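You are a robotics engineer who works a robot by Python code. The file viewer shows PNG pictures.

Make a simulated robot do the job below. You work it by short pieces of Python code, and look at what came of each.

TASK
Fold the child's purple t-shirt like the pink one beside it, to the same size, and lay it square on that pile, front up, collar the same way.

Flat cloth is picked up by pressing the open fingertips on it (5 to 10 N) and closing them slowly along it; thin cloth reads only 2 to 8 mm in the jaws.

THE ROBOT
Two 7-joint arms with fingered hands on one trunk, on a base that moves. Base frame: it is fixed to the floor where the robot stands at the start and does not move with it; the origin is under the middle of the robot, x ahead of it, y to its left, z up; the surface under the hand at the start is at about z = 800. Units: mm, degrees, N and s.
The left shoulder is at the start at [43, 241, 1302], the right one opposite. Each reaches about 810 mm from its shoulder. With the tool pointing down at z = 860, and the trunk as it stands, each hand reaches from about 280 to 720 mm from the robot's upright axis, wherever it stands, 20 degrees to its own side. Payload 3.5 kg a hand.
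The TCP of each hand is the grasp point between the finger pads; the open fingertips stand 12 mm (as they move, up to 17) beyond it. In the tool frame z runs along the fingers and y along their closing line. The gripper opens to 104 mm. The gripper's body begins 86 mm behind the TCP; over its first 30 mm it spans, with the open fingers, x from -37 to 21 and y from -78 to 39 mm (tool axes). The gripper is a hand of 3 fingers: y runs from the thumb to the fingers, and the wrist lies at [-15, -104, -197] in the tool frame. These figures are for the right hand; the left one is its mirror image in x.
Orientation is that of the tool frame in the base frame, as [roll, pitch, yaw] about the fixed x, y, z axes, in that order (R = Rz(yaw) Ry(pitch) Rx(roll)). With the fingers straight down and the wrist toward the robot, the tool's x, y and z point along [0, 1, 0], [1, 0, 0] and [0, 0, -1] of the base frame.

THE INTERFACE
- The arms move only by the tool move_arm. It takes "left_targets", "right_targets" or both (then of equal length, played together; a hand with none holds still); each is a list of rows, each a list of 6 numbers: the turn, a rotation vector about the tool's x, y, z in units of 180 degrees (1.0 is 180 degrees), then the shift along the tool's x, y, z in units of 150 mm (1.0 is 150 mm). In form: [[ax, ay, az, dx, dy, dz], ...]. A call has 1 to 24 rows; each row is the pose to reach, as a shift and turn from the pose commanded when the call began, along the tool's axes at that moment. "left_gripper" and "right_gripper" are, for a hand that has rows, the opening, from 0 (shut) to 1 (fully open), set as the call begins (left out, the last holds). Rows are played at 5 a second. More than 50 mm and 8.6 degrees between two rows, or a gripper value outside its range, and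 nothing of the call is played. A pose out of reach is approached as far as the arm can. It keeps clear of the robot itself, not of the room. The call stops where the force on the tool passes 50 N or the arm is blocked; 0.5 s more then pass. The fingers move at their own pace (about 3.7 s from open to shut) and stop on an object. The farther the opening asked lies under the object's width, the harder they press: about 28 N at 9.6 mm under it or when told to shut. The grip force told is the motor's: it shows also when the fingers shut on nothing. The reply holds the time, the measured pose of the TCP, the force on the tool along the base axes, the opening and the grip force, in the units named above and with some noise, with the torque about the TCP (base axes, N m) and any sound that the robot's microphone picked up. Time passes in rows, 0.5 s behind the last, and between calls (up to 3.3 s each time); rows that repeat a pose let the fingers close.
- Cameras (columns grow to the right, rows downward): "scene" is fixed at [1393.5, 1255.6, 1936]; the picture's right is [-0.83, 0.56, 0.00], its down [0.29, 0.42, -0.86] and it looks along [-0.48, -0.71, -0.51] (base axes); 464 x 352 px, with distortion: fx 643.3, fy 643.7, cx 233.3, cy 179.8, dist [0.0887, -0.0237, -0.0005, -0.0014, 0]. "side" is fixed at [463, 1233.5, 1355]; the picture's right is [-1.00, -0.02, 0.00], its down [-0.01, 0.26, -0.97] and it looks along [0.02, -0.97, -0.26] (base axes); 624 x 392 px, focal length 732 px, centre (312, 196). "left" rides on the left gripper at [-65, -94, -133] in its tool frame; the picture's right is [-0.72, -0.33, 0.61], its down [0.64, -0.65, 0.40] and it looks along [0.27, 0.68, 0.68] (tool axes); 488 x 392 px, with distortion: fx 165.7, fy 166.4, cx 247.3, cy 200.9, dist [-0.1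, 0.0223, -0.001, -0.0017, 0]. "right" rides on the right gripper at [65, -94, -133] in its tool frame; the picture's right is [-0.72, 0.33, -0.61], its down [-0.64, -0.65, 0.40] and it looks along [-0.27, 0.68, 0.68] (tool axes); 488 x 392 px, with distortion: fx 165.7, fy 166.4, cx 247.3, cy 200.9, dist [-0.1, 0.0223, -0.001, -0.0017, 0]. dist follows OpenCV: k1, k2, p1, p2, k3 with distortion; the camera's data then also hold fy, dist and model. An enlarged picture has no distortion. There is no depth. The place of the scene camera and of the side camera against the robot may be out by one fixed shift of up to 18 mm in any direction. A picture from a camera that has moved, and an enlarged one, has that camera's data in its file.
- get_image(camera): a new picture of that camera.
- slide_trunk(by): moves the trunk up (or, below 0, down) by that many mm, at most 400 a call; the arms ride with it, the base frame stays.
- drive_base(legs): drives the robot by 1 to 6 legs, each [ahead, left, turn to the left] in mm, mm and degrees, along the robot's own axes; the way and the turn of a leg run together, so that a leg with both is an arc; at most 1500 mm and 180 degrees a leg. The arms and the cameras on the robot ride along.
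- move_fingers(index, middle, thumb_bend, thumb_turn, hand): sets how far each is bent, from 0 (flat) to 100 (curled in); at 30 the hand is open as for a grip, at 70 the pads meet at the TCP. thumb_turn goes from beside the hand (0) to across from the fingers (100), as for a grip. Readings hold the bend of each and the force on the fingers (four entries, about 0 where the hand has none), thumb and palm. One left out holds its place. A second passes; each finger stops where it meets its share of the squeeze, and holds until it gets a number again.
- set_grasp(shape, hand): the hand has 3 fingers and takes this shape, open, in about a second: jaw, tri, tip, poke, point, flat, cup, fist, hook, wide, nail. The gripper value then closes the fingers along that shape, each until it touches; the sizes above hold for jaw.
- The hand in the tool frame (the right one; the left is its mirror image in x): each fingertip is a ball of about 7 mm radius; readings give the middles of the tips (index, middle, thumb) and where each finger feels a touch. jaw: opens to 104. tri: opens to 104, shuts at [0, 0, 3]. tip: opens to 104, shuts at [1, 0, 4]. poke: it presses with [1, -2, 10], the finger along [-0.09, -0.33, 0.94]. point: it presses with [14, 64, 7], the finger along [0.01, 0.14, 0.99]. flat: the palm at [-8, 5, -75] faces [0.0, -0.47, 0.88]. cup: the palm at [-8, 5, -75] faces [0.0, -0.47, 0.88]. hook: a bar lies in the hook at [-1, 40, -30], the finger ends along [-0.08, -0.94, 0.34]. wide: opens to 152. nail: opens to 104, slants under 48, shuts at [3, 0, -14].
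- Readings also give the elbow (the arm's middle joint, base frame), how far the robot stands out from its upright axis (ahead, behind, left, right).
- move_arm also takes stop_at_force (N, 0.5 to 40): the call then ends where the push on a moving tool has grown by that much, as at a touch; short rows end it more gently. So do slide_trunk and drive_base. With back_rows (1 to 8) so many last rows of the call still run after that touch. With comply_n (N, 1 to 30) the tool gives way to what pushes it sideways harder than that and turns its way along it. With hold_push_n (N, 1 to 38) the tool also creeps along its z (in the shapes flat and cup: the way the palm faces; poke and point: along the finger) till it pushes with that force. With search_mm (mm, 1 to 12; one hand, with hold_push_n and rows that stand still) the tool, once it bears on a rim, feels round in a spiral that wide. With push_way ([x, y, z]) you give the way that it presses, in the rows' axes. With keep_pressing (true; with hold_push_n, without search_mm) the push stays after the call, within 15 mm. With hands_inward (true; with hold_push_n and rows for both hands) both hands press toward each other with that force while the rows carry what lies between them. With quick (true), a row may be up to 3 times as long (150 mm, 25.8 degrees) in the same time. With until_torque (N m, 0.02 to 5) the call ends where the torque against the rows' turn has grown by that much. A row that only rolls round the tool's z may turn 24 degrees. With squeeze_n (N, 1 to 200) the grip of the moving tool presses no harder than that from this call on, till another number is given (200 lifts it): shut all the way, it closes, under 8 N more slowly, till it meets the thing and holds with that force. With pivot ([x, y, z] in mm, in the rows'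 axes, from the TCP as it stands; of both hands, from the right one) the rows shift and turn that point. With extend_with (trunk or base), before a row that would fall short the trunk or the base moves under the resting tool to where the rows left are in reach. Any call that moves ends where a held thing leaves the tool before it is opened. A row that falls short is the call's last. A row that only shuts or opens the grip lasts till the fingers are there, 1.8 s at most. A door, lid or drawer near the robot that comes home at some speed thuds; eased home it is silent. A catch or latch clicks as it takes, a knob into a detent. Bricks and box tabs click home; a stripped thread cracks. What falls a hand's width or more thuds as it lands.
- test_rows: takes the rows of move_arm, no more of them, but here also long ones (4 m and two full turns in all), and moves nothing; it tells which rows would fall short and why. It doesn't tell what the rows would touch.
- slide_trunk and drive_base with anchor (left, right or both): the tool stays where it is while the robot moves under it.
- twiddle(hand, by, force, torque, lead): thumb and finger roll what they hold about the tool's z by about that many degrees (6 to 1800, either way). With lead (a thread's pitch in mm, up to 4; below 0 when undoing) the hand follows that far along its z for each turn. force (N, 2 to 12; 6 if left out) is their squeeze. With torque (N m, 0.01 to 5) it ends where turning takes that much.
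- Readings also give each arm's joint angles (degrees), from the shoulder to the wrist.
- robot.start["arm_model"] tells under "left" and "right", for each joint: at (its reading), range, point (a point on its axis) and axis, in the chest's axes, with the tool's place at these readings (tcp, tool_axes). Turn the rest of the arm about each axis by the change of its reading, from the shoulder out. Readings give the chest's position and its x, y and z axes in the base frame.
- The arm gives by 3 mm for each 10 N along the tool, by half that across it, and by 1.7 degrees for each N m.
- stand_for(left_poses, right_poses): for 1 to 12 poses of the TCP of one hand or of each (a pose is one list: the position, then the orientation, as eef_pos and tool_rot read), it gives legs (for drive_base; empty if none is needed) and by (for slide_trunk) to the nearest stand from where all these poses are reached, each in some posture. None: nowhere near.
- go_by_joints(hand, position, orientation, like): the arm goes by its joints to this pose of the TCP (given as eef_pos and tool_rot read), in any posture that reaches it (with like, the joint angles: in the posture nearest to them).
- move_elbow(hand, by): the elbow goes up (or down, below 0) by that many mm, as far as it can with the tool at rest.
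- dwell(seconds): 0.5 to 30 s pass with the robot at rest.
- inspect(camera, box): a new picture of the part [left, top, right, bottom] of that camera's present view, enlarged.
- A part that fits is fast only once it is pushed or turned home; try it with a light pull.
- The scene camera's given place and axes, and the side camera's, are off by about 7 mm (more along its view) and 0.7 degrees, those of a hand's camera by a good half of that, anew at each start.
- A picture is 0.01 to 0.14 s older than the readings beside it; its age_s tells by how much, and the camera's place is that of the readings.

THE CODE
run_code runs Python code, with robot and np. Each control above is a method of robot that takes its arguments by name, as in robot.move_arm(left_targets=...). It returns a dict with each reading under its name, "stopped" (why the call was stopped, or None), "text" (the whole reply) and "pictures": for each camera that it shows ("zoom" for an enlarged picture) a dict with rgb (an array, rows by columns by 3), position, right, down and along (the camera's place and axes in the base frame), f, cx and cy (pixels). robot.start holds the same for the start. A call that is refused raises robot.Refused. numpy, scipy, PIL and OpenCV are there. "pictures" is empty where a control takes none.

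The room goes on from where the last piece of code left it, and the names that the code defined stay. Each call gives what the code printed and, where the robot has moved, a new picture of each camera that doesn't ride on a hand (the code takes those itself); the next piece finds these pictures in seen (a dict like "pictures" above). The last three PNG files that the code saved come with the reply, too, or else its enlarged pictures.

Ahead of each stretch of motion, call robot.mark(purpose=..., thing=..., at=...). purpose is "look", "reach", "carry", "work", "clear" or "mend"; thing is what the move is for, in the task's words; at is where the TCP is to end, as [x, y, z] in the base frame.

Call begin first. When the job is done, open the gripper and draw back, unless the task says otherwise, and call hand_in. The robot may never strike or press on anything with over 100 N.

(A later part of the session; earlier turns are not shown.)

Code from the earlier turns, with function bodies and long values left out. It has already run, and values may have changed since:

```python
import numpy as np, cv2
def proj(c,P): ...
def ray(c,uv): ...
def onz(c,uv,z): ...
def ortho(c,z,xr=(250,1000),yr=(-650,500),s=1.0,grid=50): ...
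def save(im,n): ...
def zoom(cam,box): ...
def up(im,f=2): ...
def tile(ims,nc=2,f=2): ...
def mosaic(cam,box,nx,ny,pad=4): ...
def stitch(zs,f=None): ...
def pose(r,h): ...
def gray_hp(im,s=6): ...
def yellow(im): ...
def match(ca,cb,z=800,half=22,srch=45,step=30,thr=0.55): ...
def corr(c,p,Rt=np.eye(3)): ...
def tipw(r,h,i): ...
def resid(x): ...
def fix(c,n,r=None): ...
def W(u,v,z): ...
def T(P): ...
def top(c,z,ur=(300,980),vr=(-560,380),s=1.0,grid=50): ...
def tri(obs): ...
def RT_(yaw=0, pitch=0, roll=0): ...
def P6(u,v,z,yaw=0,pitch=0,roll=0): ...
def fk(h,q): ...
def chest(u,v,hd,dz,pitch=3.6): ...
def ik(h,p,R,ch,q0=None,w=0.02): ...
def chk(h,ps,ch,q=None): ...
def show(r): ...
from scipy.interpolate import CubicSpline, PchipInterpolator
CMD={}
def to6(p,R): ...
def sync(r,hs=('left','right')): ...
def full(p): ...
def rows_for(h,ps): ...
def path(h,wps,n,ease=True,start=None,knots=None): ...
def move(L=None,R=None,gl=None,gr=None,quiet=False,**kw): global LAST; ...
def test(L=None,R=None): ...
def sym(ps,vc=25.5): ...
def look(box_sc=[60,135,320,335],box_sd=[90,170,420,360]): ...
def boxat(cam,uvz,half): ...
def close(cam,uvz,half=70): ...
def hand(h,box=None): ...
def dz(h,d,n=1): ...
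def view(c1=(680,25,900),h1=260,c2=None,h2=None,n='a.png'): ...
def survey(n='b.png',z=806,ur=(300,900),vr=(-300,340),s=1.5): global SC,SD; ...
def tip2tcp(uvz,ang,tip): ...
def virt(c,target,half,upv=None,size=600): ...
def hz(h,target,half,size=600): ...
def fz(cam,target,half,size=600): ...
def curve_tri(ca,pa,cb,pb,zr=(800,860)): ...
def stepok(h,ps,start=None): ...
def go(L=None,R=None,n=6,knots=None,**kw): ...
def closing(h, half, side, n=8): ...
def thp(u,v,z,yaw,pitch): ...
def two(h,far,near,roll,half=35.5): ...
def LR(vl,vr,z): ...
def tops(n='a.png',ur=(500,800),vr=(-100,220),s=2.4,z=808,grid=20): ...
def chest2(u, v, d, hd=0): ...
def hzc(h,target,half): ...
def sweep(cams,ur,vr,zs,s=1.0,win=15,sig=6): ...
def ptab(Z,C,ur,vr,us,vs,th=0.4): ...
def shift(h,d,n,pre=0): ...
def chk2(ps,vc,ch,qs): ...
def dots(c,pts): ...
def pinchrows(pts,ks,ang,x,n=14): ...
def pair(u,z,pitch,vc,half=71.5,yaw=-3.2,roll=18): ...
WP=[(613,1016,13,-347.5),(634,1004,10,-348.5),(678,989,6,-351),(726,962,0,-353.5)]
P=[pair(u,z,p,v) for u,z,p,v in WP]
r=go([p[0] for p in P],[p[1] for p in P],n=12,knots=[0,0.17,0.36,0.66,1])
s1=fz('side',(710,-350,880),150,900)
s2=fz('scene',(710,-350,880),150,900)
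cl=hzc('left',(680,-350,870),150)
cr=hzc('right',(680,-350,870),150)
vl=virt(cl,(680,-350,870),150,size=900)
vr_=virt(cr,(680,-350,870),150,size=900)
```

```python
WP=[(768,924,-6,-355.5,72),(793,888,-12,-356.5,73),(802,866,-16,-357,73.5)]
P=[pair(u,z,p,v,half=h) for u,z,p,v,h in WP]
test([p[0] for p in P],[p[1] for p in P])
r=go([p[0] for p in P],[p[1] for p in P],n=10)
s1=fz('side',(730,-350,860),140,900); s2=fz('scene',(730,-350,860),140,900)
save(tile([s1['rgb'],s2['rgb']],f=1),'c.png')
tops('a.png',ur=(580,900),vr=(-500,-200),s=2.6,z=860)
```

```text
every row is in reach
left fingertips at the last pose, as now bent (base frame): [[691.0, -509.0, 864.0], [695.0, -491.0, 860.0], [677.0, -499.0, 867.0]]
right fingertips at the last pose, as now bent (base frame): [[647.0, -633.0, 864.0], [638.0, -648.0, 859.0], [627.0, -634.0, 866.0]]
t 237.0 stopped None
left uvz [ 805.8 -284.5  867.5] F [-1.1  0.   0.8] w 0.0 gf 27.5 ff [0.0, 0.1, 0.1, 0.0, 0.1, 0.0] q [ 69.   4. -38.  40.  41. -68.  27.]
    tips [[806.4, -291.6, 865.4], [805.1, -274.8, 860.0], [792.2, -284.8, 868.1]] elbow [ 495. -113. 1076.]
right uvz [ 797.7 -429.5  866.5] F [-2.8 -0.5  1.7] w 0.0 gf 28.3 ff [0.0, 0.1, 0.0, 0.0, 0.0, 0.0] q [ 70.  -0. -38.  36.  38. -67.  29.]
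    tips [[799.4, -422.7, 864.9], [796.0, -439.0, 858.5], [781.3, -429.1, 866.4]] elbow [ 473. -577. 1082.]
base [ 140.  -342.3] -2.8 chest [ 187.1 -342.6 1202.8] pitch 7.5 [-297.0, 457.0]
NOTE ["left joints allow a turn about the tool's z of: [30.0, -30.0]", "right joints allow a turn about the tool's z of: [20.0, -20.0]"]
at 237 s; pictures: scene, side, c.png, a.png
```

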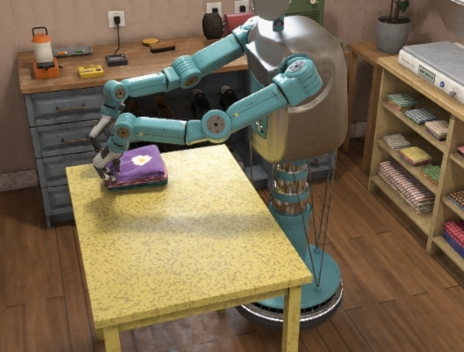

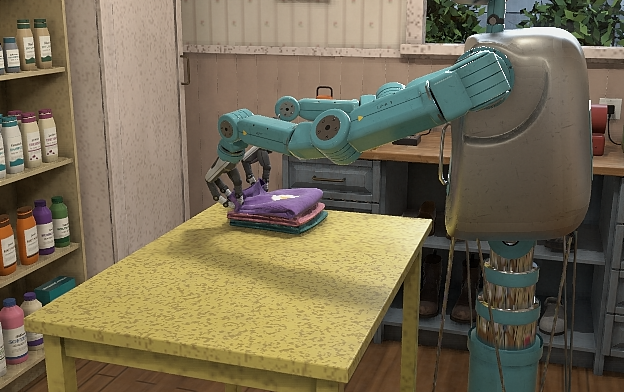

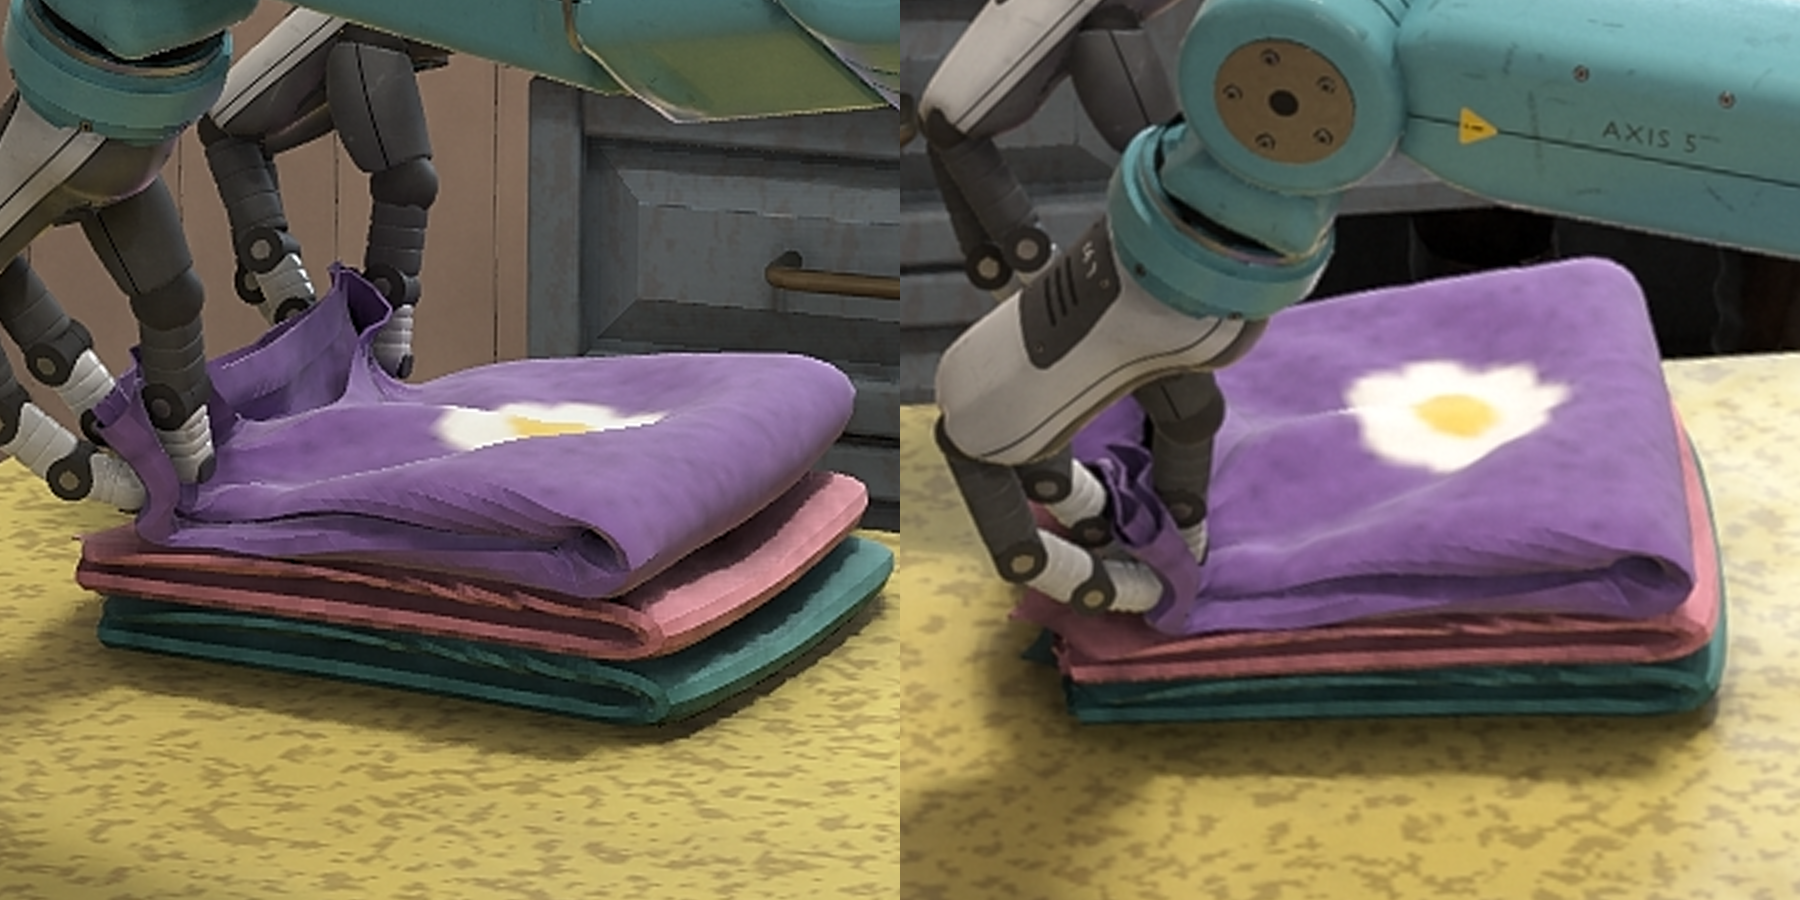

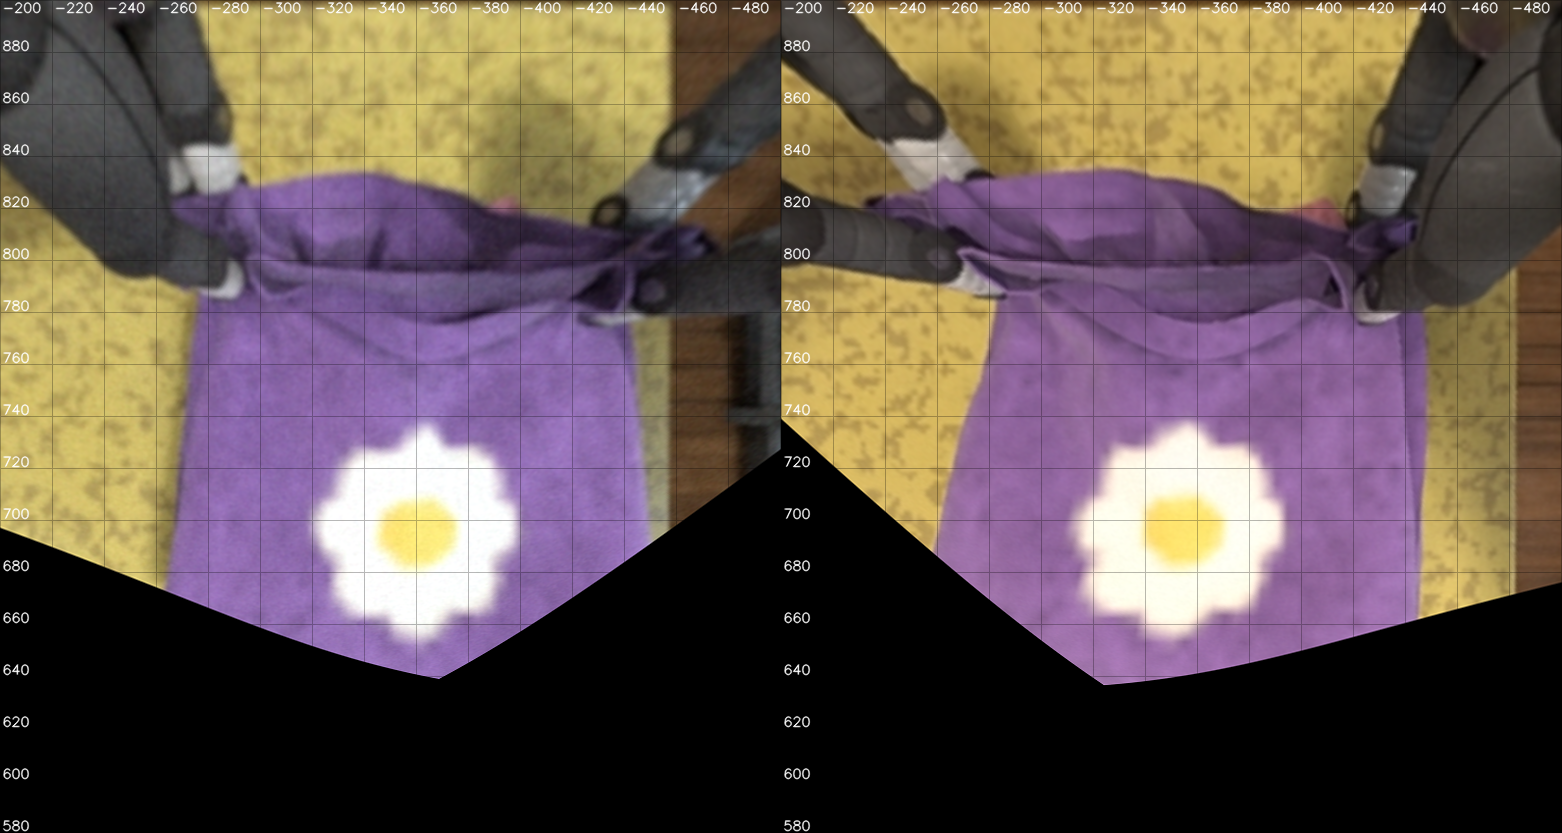

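```python
def relrows(h,pts,pit,ks,n,ymax,y0=10):
    f=PchipInterpolator(ks,np.c_[np.array(pts,float),pit]); s=-1 if h=='left' else 1; out=[]
    for k in range(1,n+1):
        q=f(min(k,ks[-1])); out.append(tip2tcp(q[:3],(-3.2,q[3],18*s),(0,-min(y0+2.8*k,ymax),3)))
    return out
Lr=relrows('left',[(793,-285,868),(796,-286,869),(806,-294,871)],[-16,-6,6],[0,4,10],10,33)
Rr=relrows('right',[(783,-429,867),(787,-428,869),(798,-421,871)],[-16,-6,6],[0,4,10],10,33)
print(np.round(Lr[0]),np.round(Lr[-1]),np.round(Rr[0]),np.round(Rr[-1]))
test(Lr,Rr)
robot.mark(purpose='clear',thing="folded purple t-shirt",at=W(*Lr[-1][:3]).tolist())
r=move(Lr,Rr,gl=0.5,gr=0.5)
s1=fz('side',(750,-350,860),140,900); s2=fz('scene',(750,-350,860),140,900)
save(tile([s1['rgb'],s2['rgb']],f=1),'c.png')
tops('a.png',ur=(620,900),vr=(-500,-200),s=2.6,z=858)
```

```text
[ 807. -285.  868.   -3.  -13.  -18.] [ 839. -295.  877.   -3.    6.  -18.] [ 797. -431.  867.   -3.  -13.   18.] [ 830. -424.  877.   -3.    6.   18.]
every row is in reach
left fingertips at the last pose, as now bent (base frame): [[719.0, -529.0, 876.0], [725.0, -513.0, 870.0], [706.0, -519.0, 873.0]]
right fingertips at the last pose, as now bent (base frame): [[680.0, -636.0, 876.0], [674.0, -652.0, 870.0], [661.0, -637.0, 871.0]]
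t 239.7 stopped None
left uvz [ 837.8 -295.3  877.9] F [-1.   0.9 -0.8] w 52.6 gf 0.0 ff [0.0, 0.0, 0.0, 0.0, 0.0, 0.1] q [ 59.   9. -39.  59.  29. -53.  34.]
    tips [[869.9, -304.2, 878.5], [873.1, -288.1, 875.1], [804.3, -294.4, 872.0]] elbow [ 470.  -87. 1031.]
right uvz [ 830.5 -423.8  877.1] F [-2.5 -0.2  0.6] w 51.7 gf 0.0 ff [0.0, 0.1, 0.0, 0.0, 0.0, 0.0] q [ 60.   5. -40.  56.  25. -52.  37.]
    tips [[864.2, -417.9, 878.2], [864.1, -435.9, 873.6], [796.7, -420.9, 870.9]] elbow [ 447. -604. 1033.]
base [ 140.  -342.3] -2.8 chest [ 187.4 -342.5 1202.7] pitch 7.5 [-297.0, 457.0]
NOTE ["left joints allow a turn about the tool's z of: [40.0, -60.0]", "right joints allow a turn about the tool's z of: [50.0, -40.0]"]
at 240 s; pictures: scene, side, c.png, a.png
```

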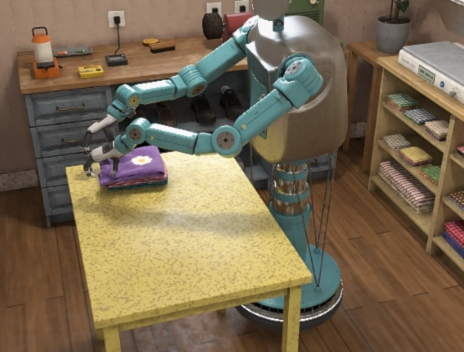

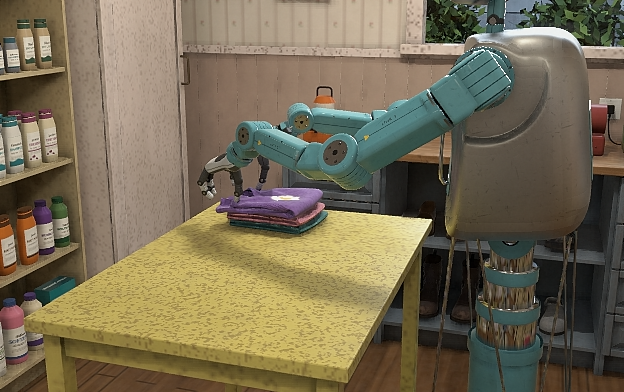

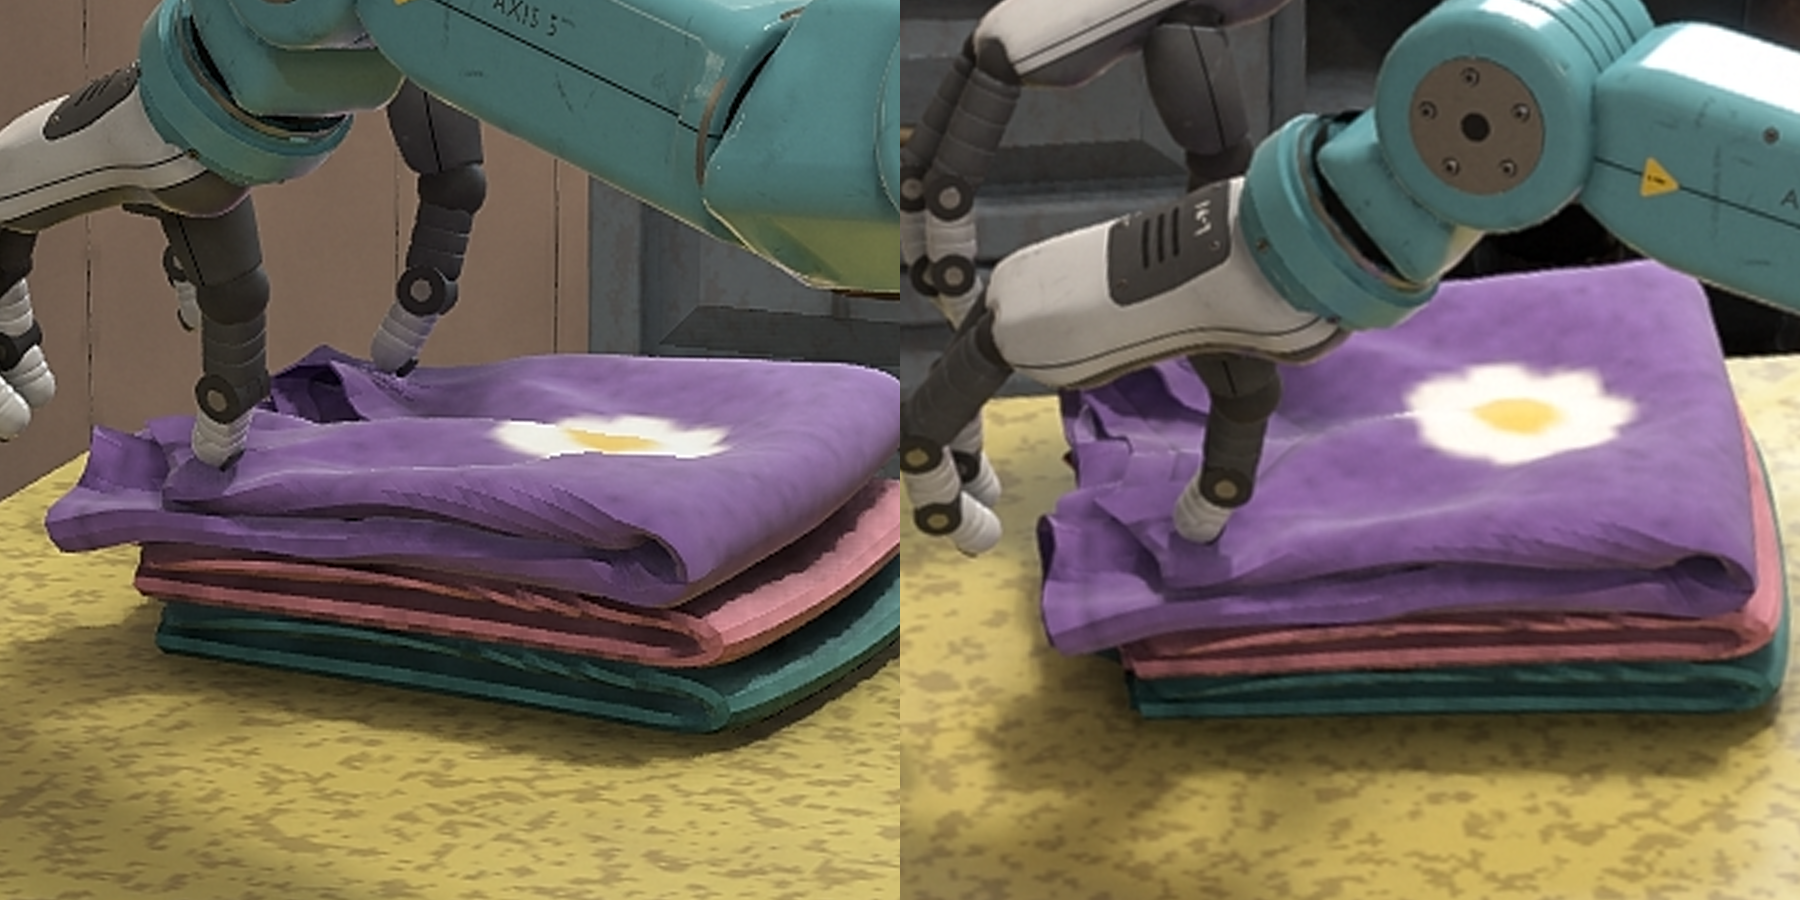

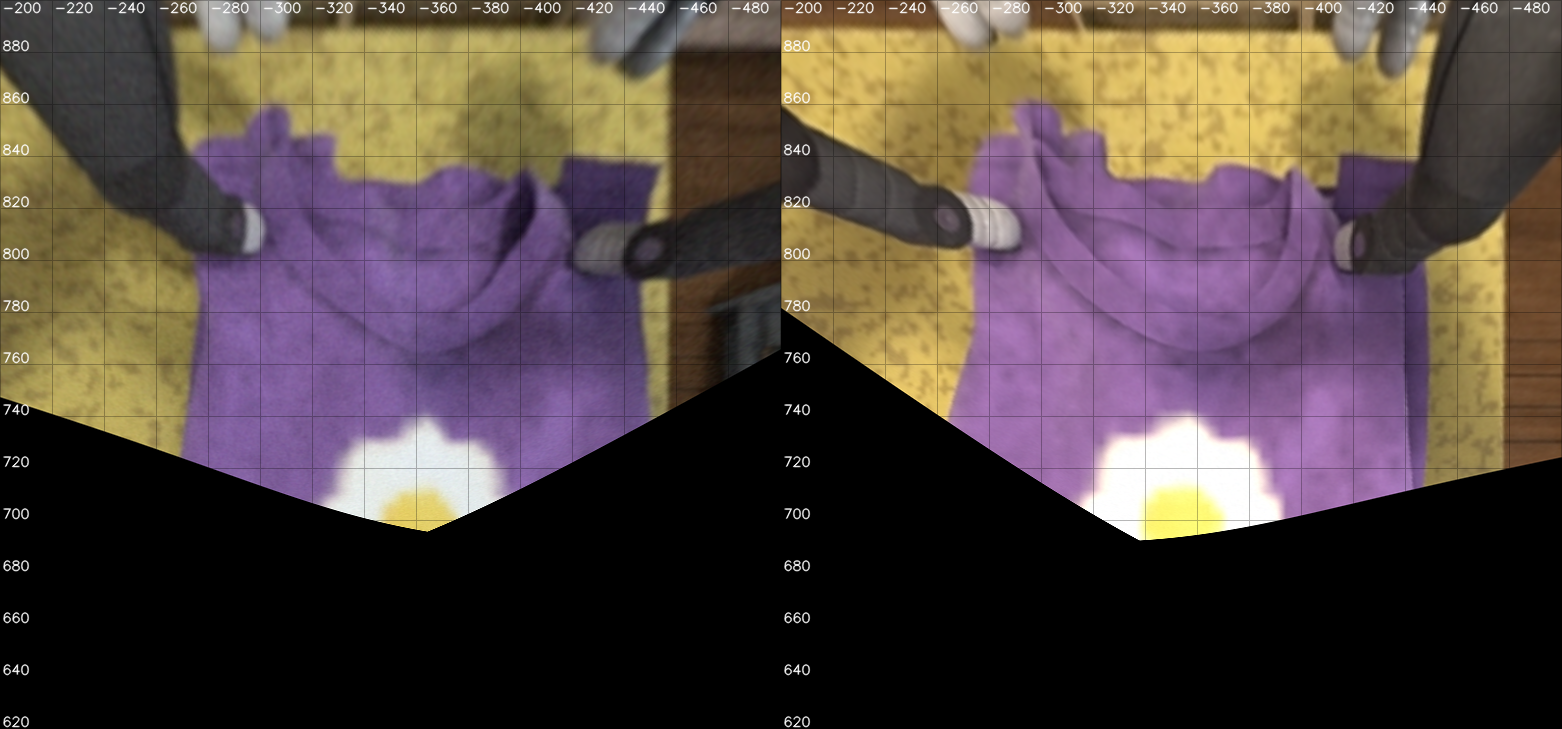

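```python
s1=fz('side',(735,-350,850),150,1000); s2=fz('scene',(735,-350,850),150,1000)
save(tile([s1['rgb'],s2['rgb']],f=1),'c.png')
cl=hzc('left',(800,-355,855),110); cr=hzc('right',(800,-355,855),110)
vl=virt(cl,(800,-355,855),125,size=1000); vr_=virt(cr,(800,-355,855),125,size=1000)
save(((tile([vl['rgb'],vr_['rgb']],f=1)/255.)**0.8*255).astype(np.uint8),'a.png')
```

```text
at 240 s; pictures: c.png, a.png
```

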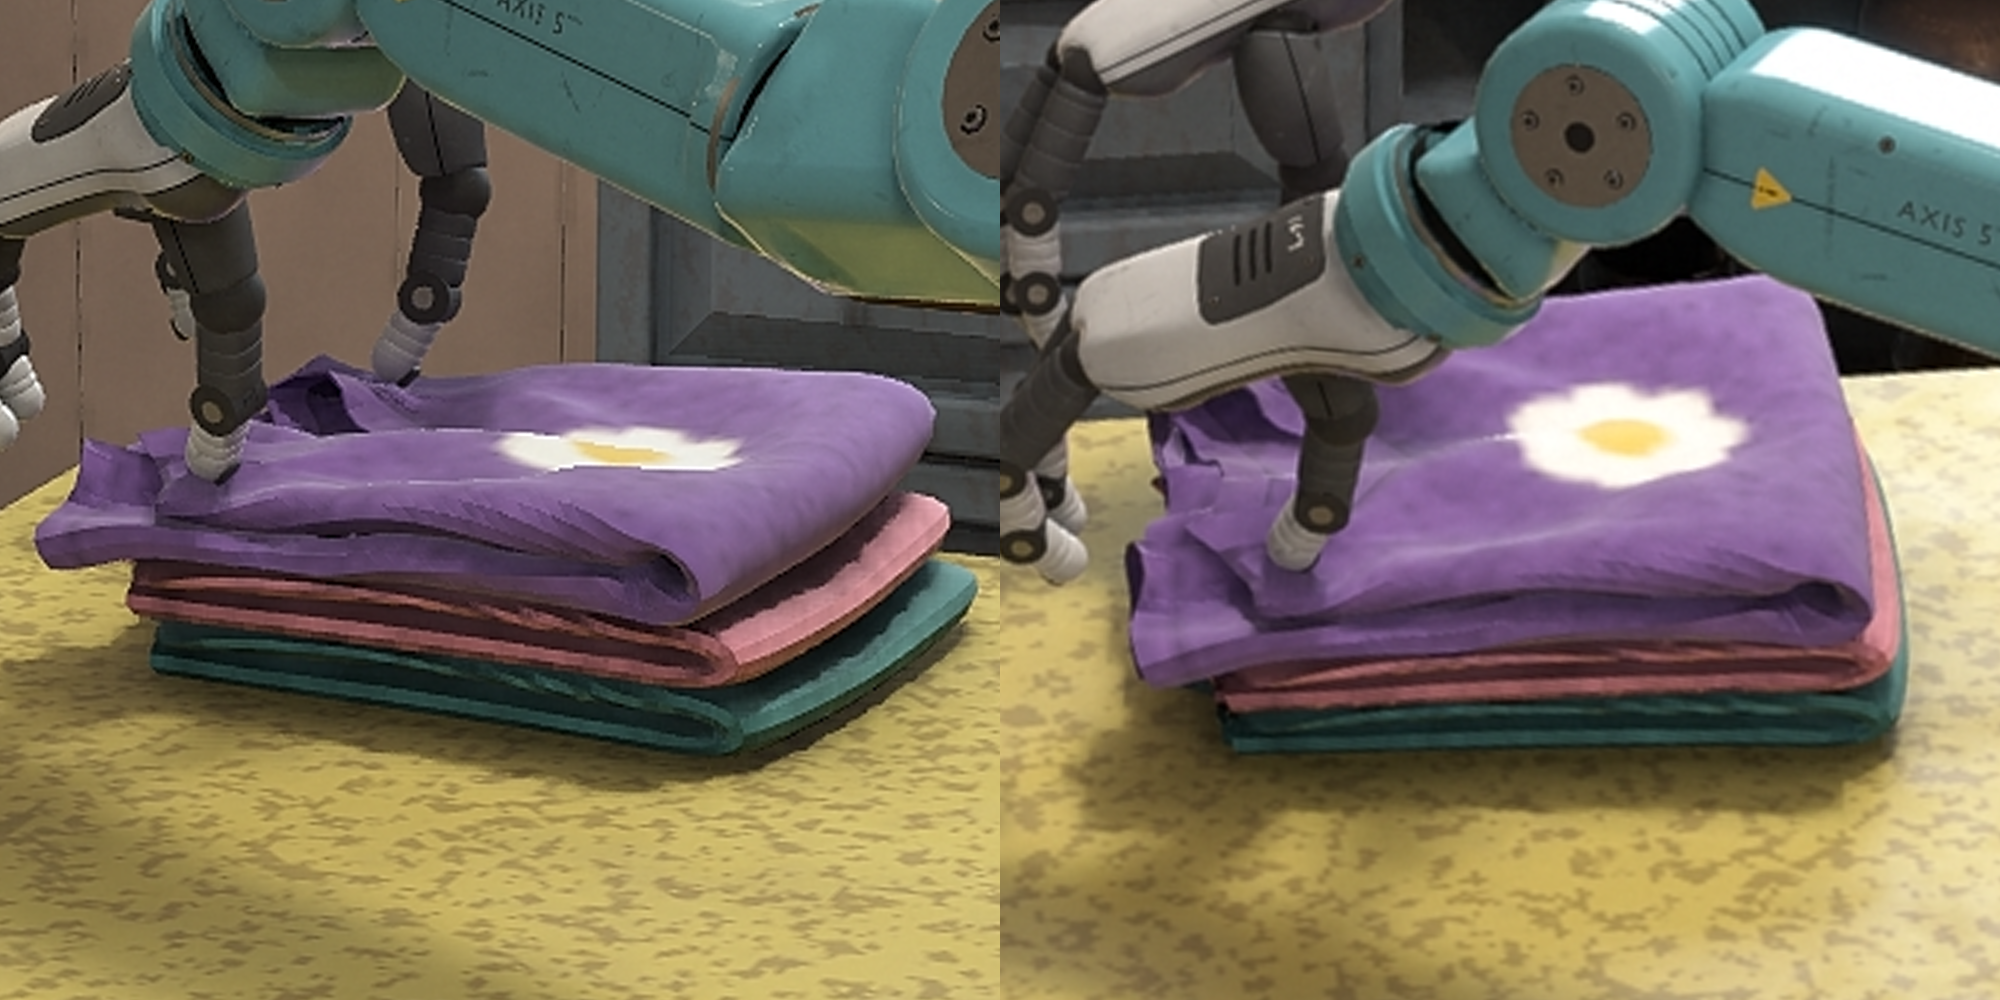

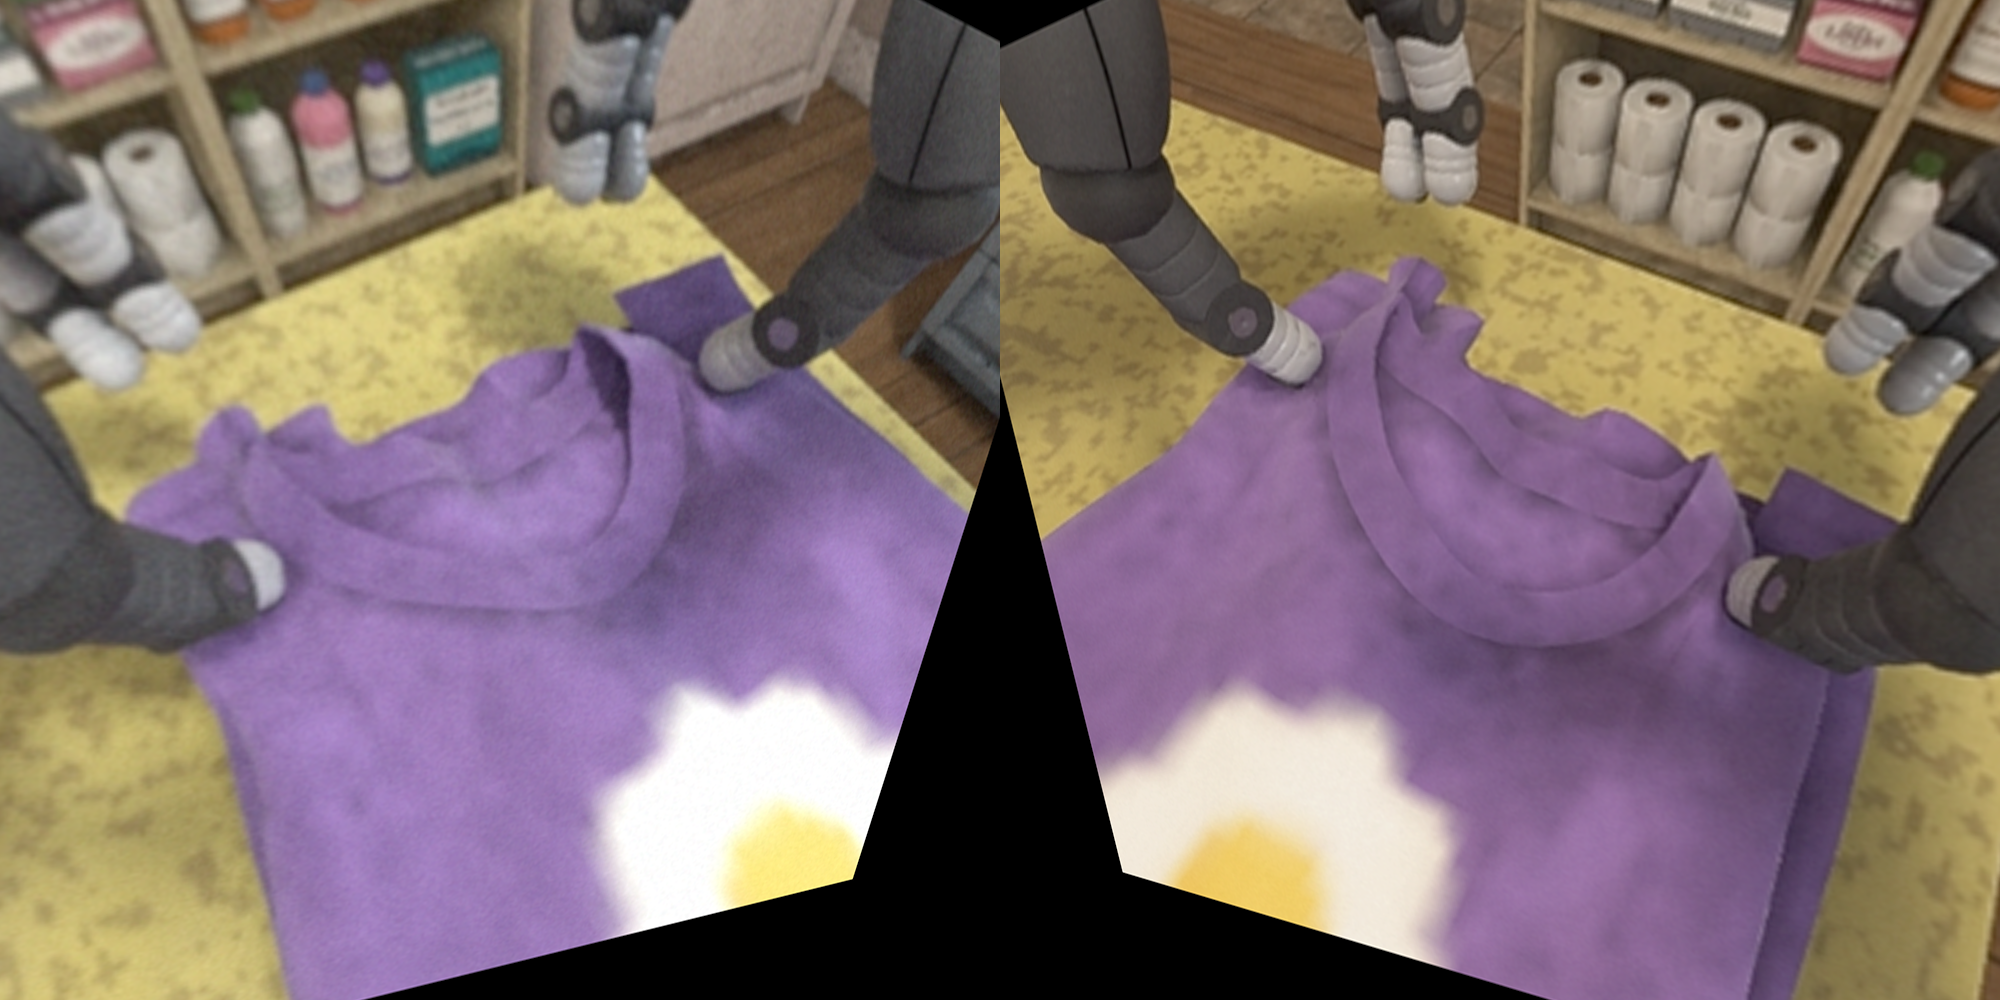

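```python
for n,a,b in[('hemL flap',(232,408),(412,258)),('hemL outer',(132,503),(335,274)),('hem mid L',(327,407),(480,320)),('collarL',(255,435),(400,283)),('collarR',(581,326),(710,454)),('hemR in',(616,293),(786,469)),('hemR out',(722,256),(900,520)),('flower',(790,875),(250,890))]:
    print(n,tri([(vl,a),(vr_,b)]))
print('foldL',tri([(s1,(699,595)),(s2,(873,615))]))
print('foldR',tri([(s1,(935,410)),(s2,(812,300))]))
print('pink foldL',tri([(s1,(737,668)),(s2,(890,668))]))
print('hemL low',tri([(s1,(52,568)),(s2,(148,685))]))
print('pink shoulder L',tri([(s1,(130,607)),(s2,(226,705))]))
print('flower',tri([(s1,(620,452)),(s2,(626,437))]))
for name,c in(('side',s1),('scene',s2)): globals()['K'+name]=c
save(tile([top(s2,z,(580,900),(-500,-220),2.6,20) for z in (852,)]+[top(s1,852,(580,900),(-500,-220),2.6,20)],f=1),'b.png')
```

```text
hemL flap (array([ 839.7 , -308.41,  880.58]), [0.3, 0.3])
hemL outer (array([ 844.19, -276.36,  857.72]), [0.0, 0.0])
hem mid L (array([ 838.93, -328.24,  868.04]), [0.6, 0.6])
collarL (array([ 830.72, -310.17,  880.27]), [0.5, 0.5])
collarR (array([ 828.34, -396.81,  867.19]), [0.1, 0.1])
hemR in (array([ 836.48, -414.74,  862.38]), [0.0, 0.0])
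hemR out (array([ 824.81, -438.61,  874.85]), [0.8, 0.8])
flower (array([ 703.04, -356.64,  870.27]), [0.3, 0.3])
foldL (array([ 638.31, -254.26,  857.14]), [0.3, 0.3])
foldR (array([ 626.06, -436.77,  866.52]), [0.4, 0.4])
pink foldL (array([ 630.69, -264.96,  833.14]), [0.2, 0.2])
hemL low (array([ 847.73, -274.15,  837.71]), [0.1, 0.1])
pink shoulder L (array([ 824.73, -278.64,  826.79]), [0.0, 0.0])
flower (array([ 696.94, -350.45,  868.55]), [0.1, 0.1])
at 240 s; pictures: b.png
```

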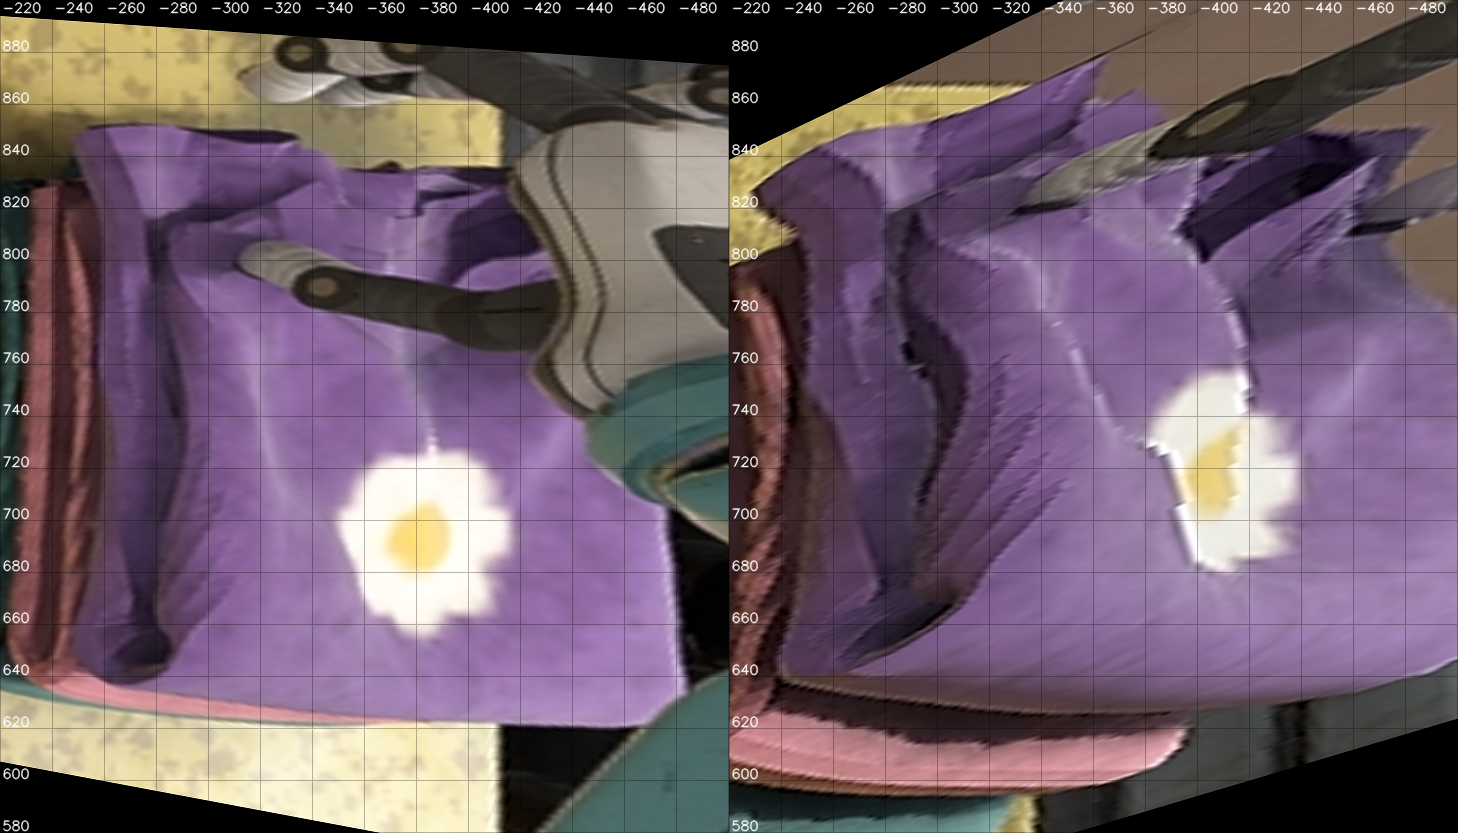

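```python
Lw=[(836,-290,925,-5,6,-16),(800,-275,975,-8,4,-12),(760,-262,1000,-10,2,-8)]
Rw=[(828,-428,925,-1,6,16),(792,-438,975,2,4,12),(750,-445,1000,4,2,8)]
robot.mark(purpose='clear',thing="folded purple t-shirt",at=W(*Lw[-1][:3]).tolist())
r=go(Lw,Rw,n=7,gl=0.8,gr=0.8)
cl=hzc('left',(730,-353,860),140); cr=hzc('right',(730,-353,860),140)
ur=(590,880); vr=(-480,-230)
save(tile([top(cl,862,ur,vr,3,20),top(cr,862,ur,vr,3,20)],f=1),'a.png')
Z,C=sweep([cl,cr],ur,vr,np.arange(830,895,1.0),win=21)
ptab(Z,C,ur,vr,range(840,620,-15),range(-262,-450,-12),0.45)
s1=fz('side',(735,-350,850),150,1000); s2=fz('scene',(735,-350,850),150,1000)
save(tile([s1['rgb'],s2['rgb']],f=1),'c.png')
```

```text
t 241.7 stopped None
left uvz [ 759.9 -262.8 1000. ] F [-0.1  0.2 -0.2] w 83.4 gf 0.0 ff [0.1, 0.0, 0.0, 0.0, 0.1, 0.0] q [ 64.  20. -40.  91.  35. -86.  37.]
    tips [[807.0, -277.8, 998.8], [809.4, -261.3, 996.4], [711.4, -254.7, 994.6]] elbow [ 478.  -32. 1058.]
right uvz [ 750.  -445.  1000.2] F [-1.  -0.1  0.1] w 83.2 gf 0.0 ff [0.0, 0.0, 0.1, 0.0, 0.0, 0.1] q [ 65.  14. -41.  88.  31. -87.  39.]
    tips [[799.0, -435.1, 998.4], [799.7, -452.2, 996.3], [700.3, -448.4, 995.5]] elbow [ 453. -654. 1058.]
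base [ 140.  -342.3] -2.8 chest [ 187.5 -342.5 1202.7] pitch 7.5 [-297.0, 457.0]
NOTE ["left joints allow a turn about the tool's z of: [90.0, -100.0]", "right joints allow a turn about the tool's z of: [90.0, -90.0]"]
     -262 -274 -286 -298 -310 -322 -334 -346 -358 -370 -382 -394 -406 -418 -430 -442
 840    .  859  863  873  869  865    .    .    .    .    .    .    .  861  854  850
 825  836  840  883  875  876  879  865  865  858  858  862  868  868  867  874  864
 810    .    .  866  874  877  876  874  873  861  858  862  873  870  869  867  861
 795  837    .    .  871  874  877  874  871  862  859  861  865  870  869  867  865
 780  834  836    .  869  872  875  873  884  867  862  859  863  868  869  869    .
 765  837  839    .  869  871  876  876  873  870  863  862  862  871  870  870  868
 750  846  845    .  871  869  872  876  875  872    .  866  868  869  871  872    .
 735  847  851    .    .    .  873  873  873  870  866  863  871  872  872    .    .
 720  850  856    .  875    .  873  875  884  876  874  871  870  873  874  873    .
 705  849    .  879  880  875  874  873  871  869  868  869  869  872  875    .    .
 690  846    .  881  881  877  876  874  872  871  869  869  869  876  877    .    .
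 675  853    .  881  881  880  877  875  872  866  869  870  872  876  879  876  875
 660    .    .  879  881  881  879  875  874  870  871  873  876  877  879  876    .
 645  865    .    .    .  877  877  876  876  875  876    .  877  876    .    .    .
 630  863  871  879  885  831  871  871  872  876  875    .    .    .    .  850  844
at 242 s; pictures: scene, side, a.png, c.png
```

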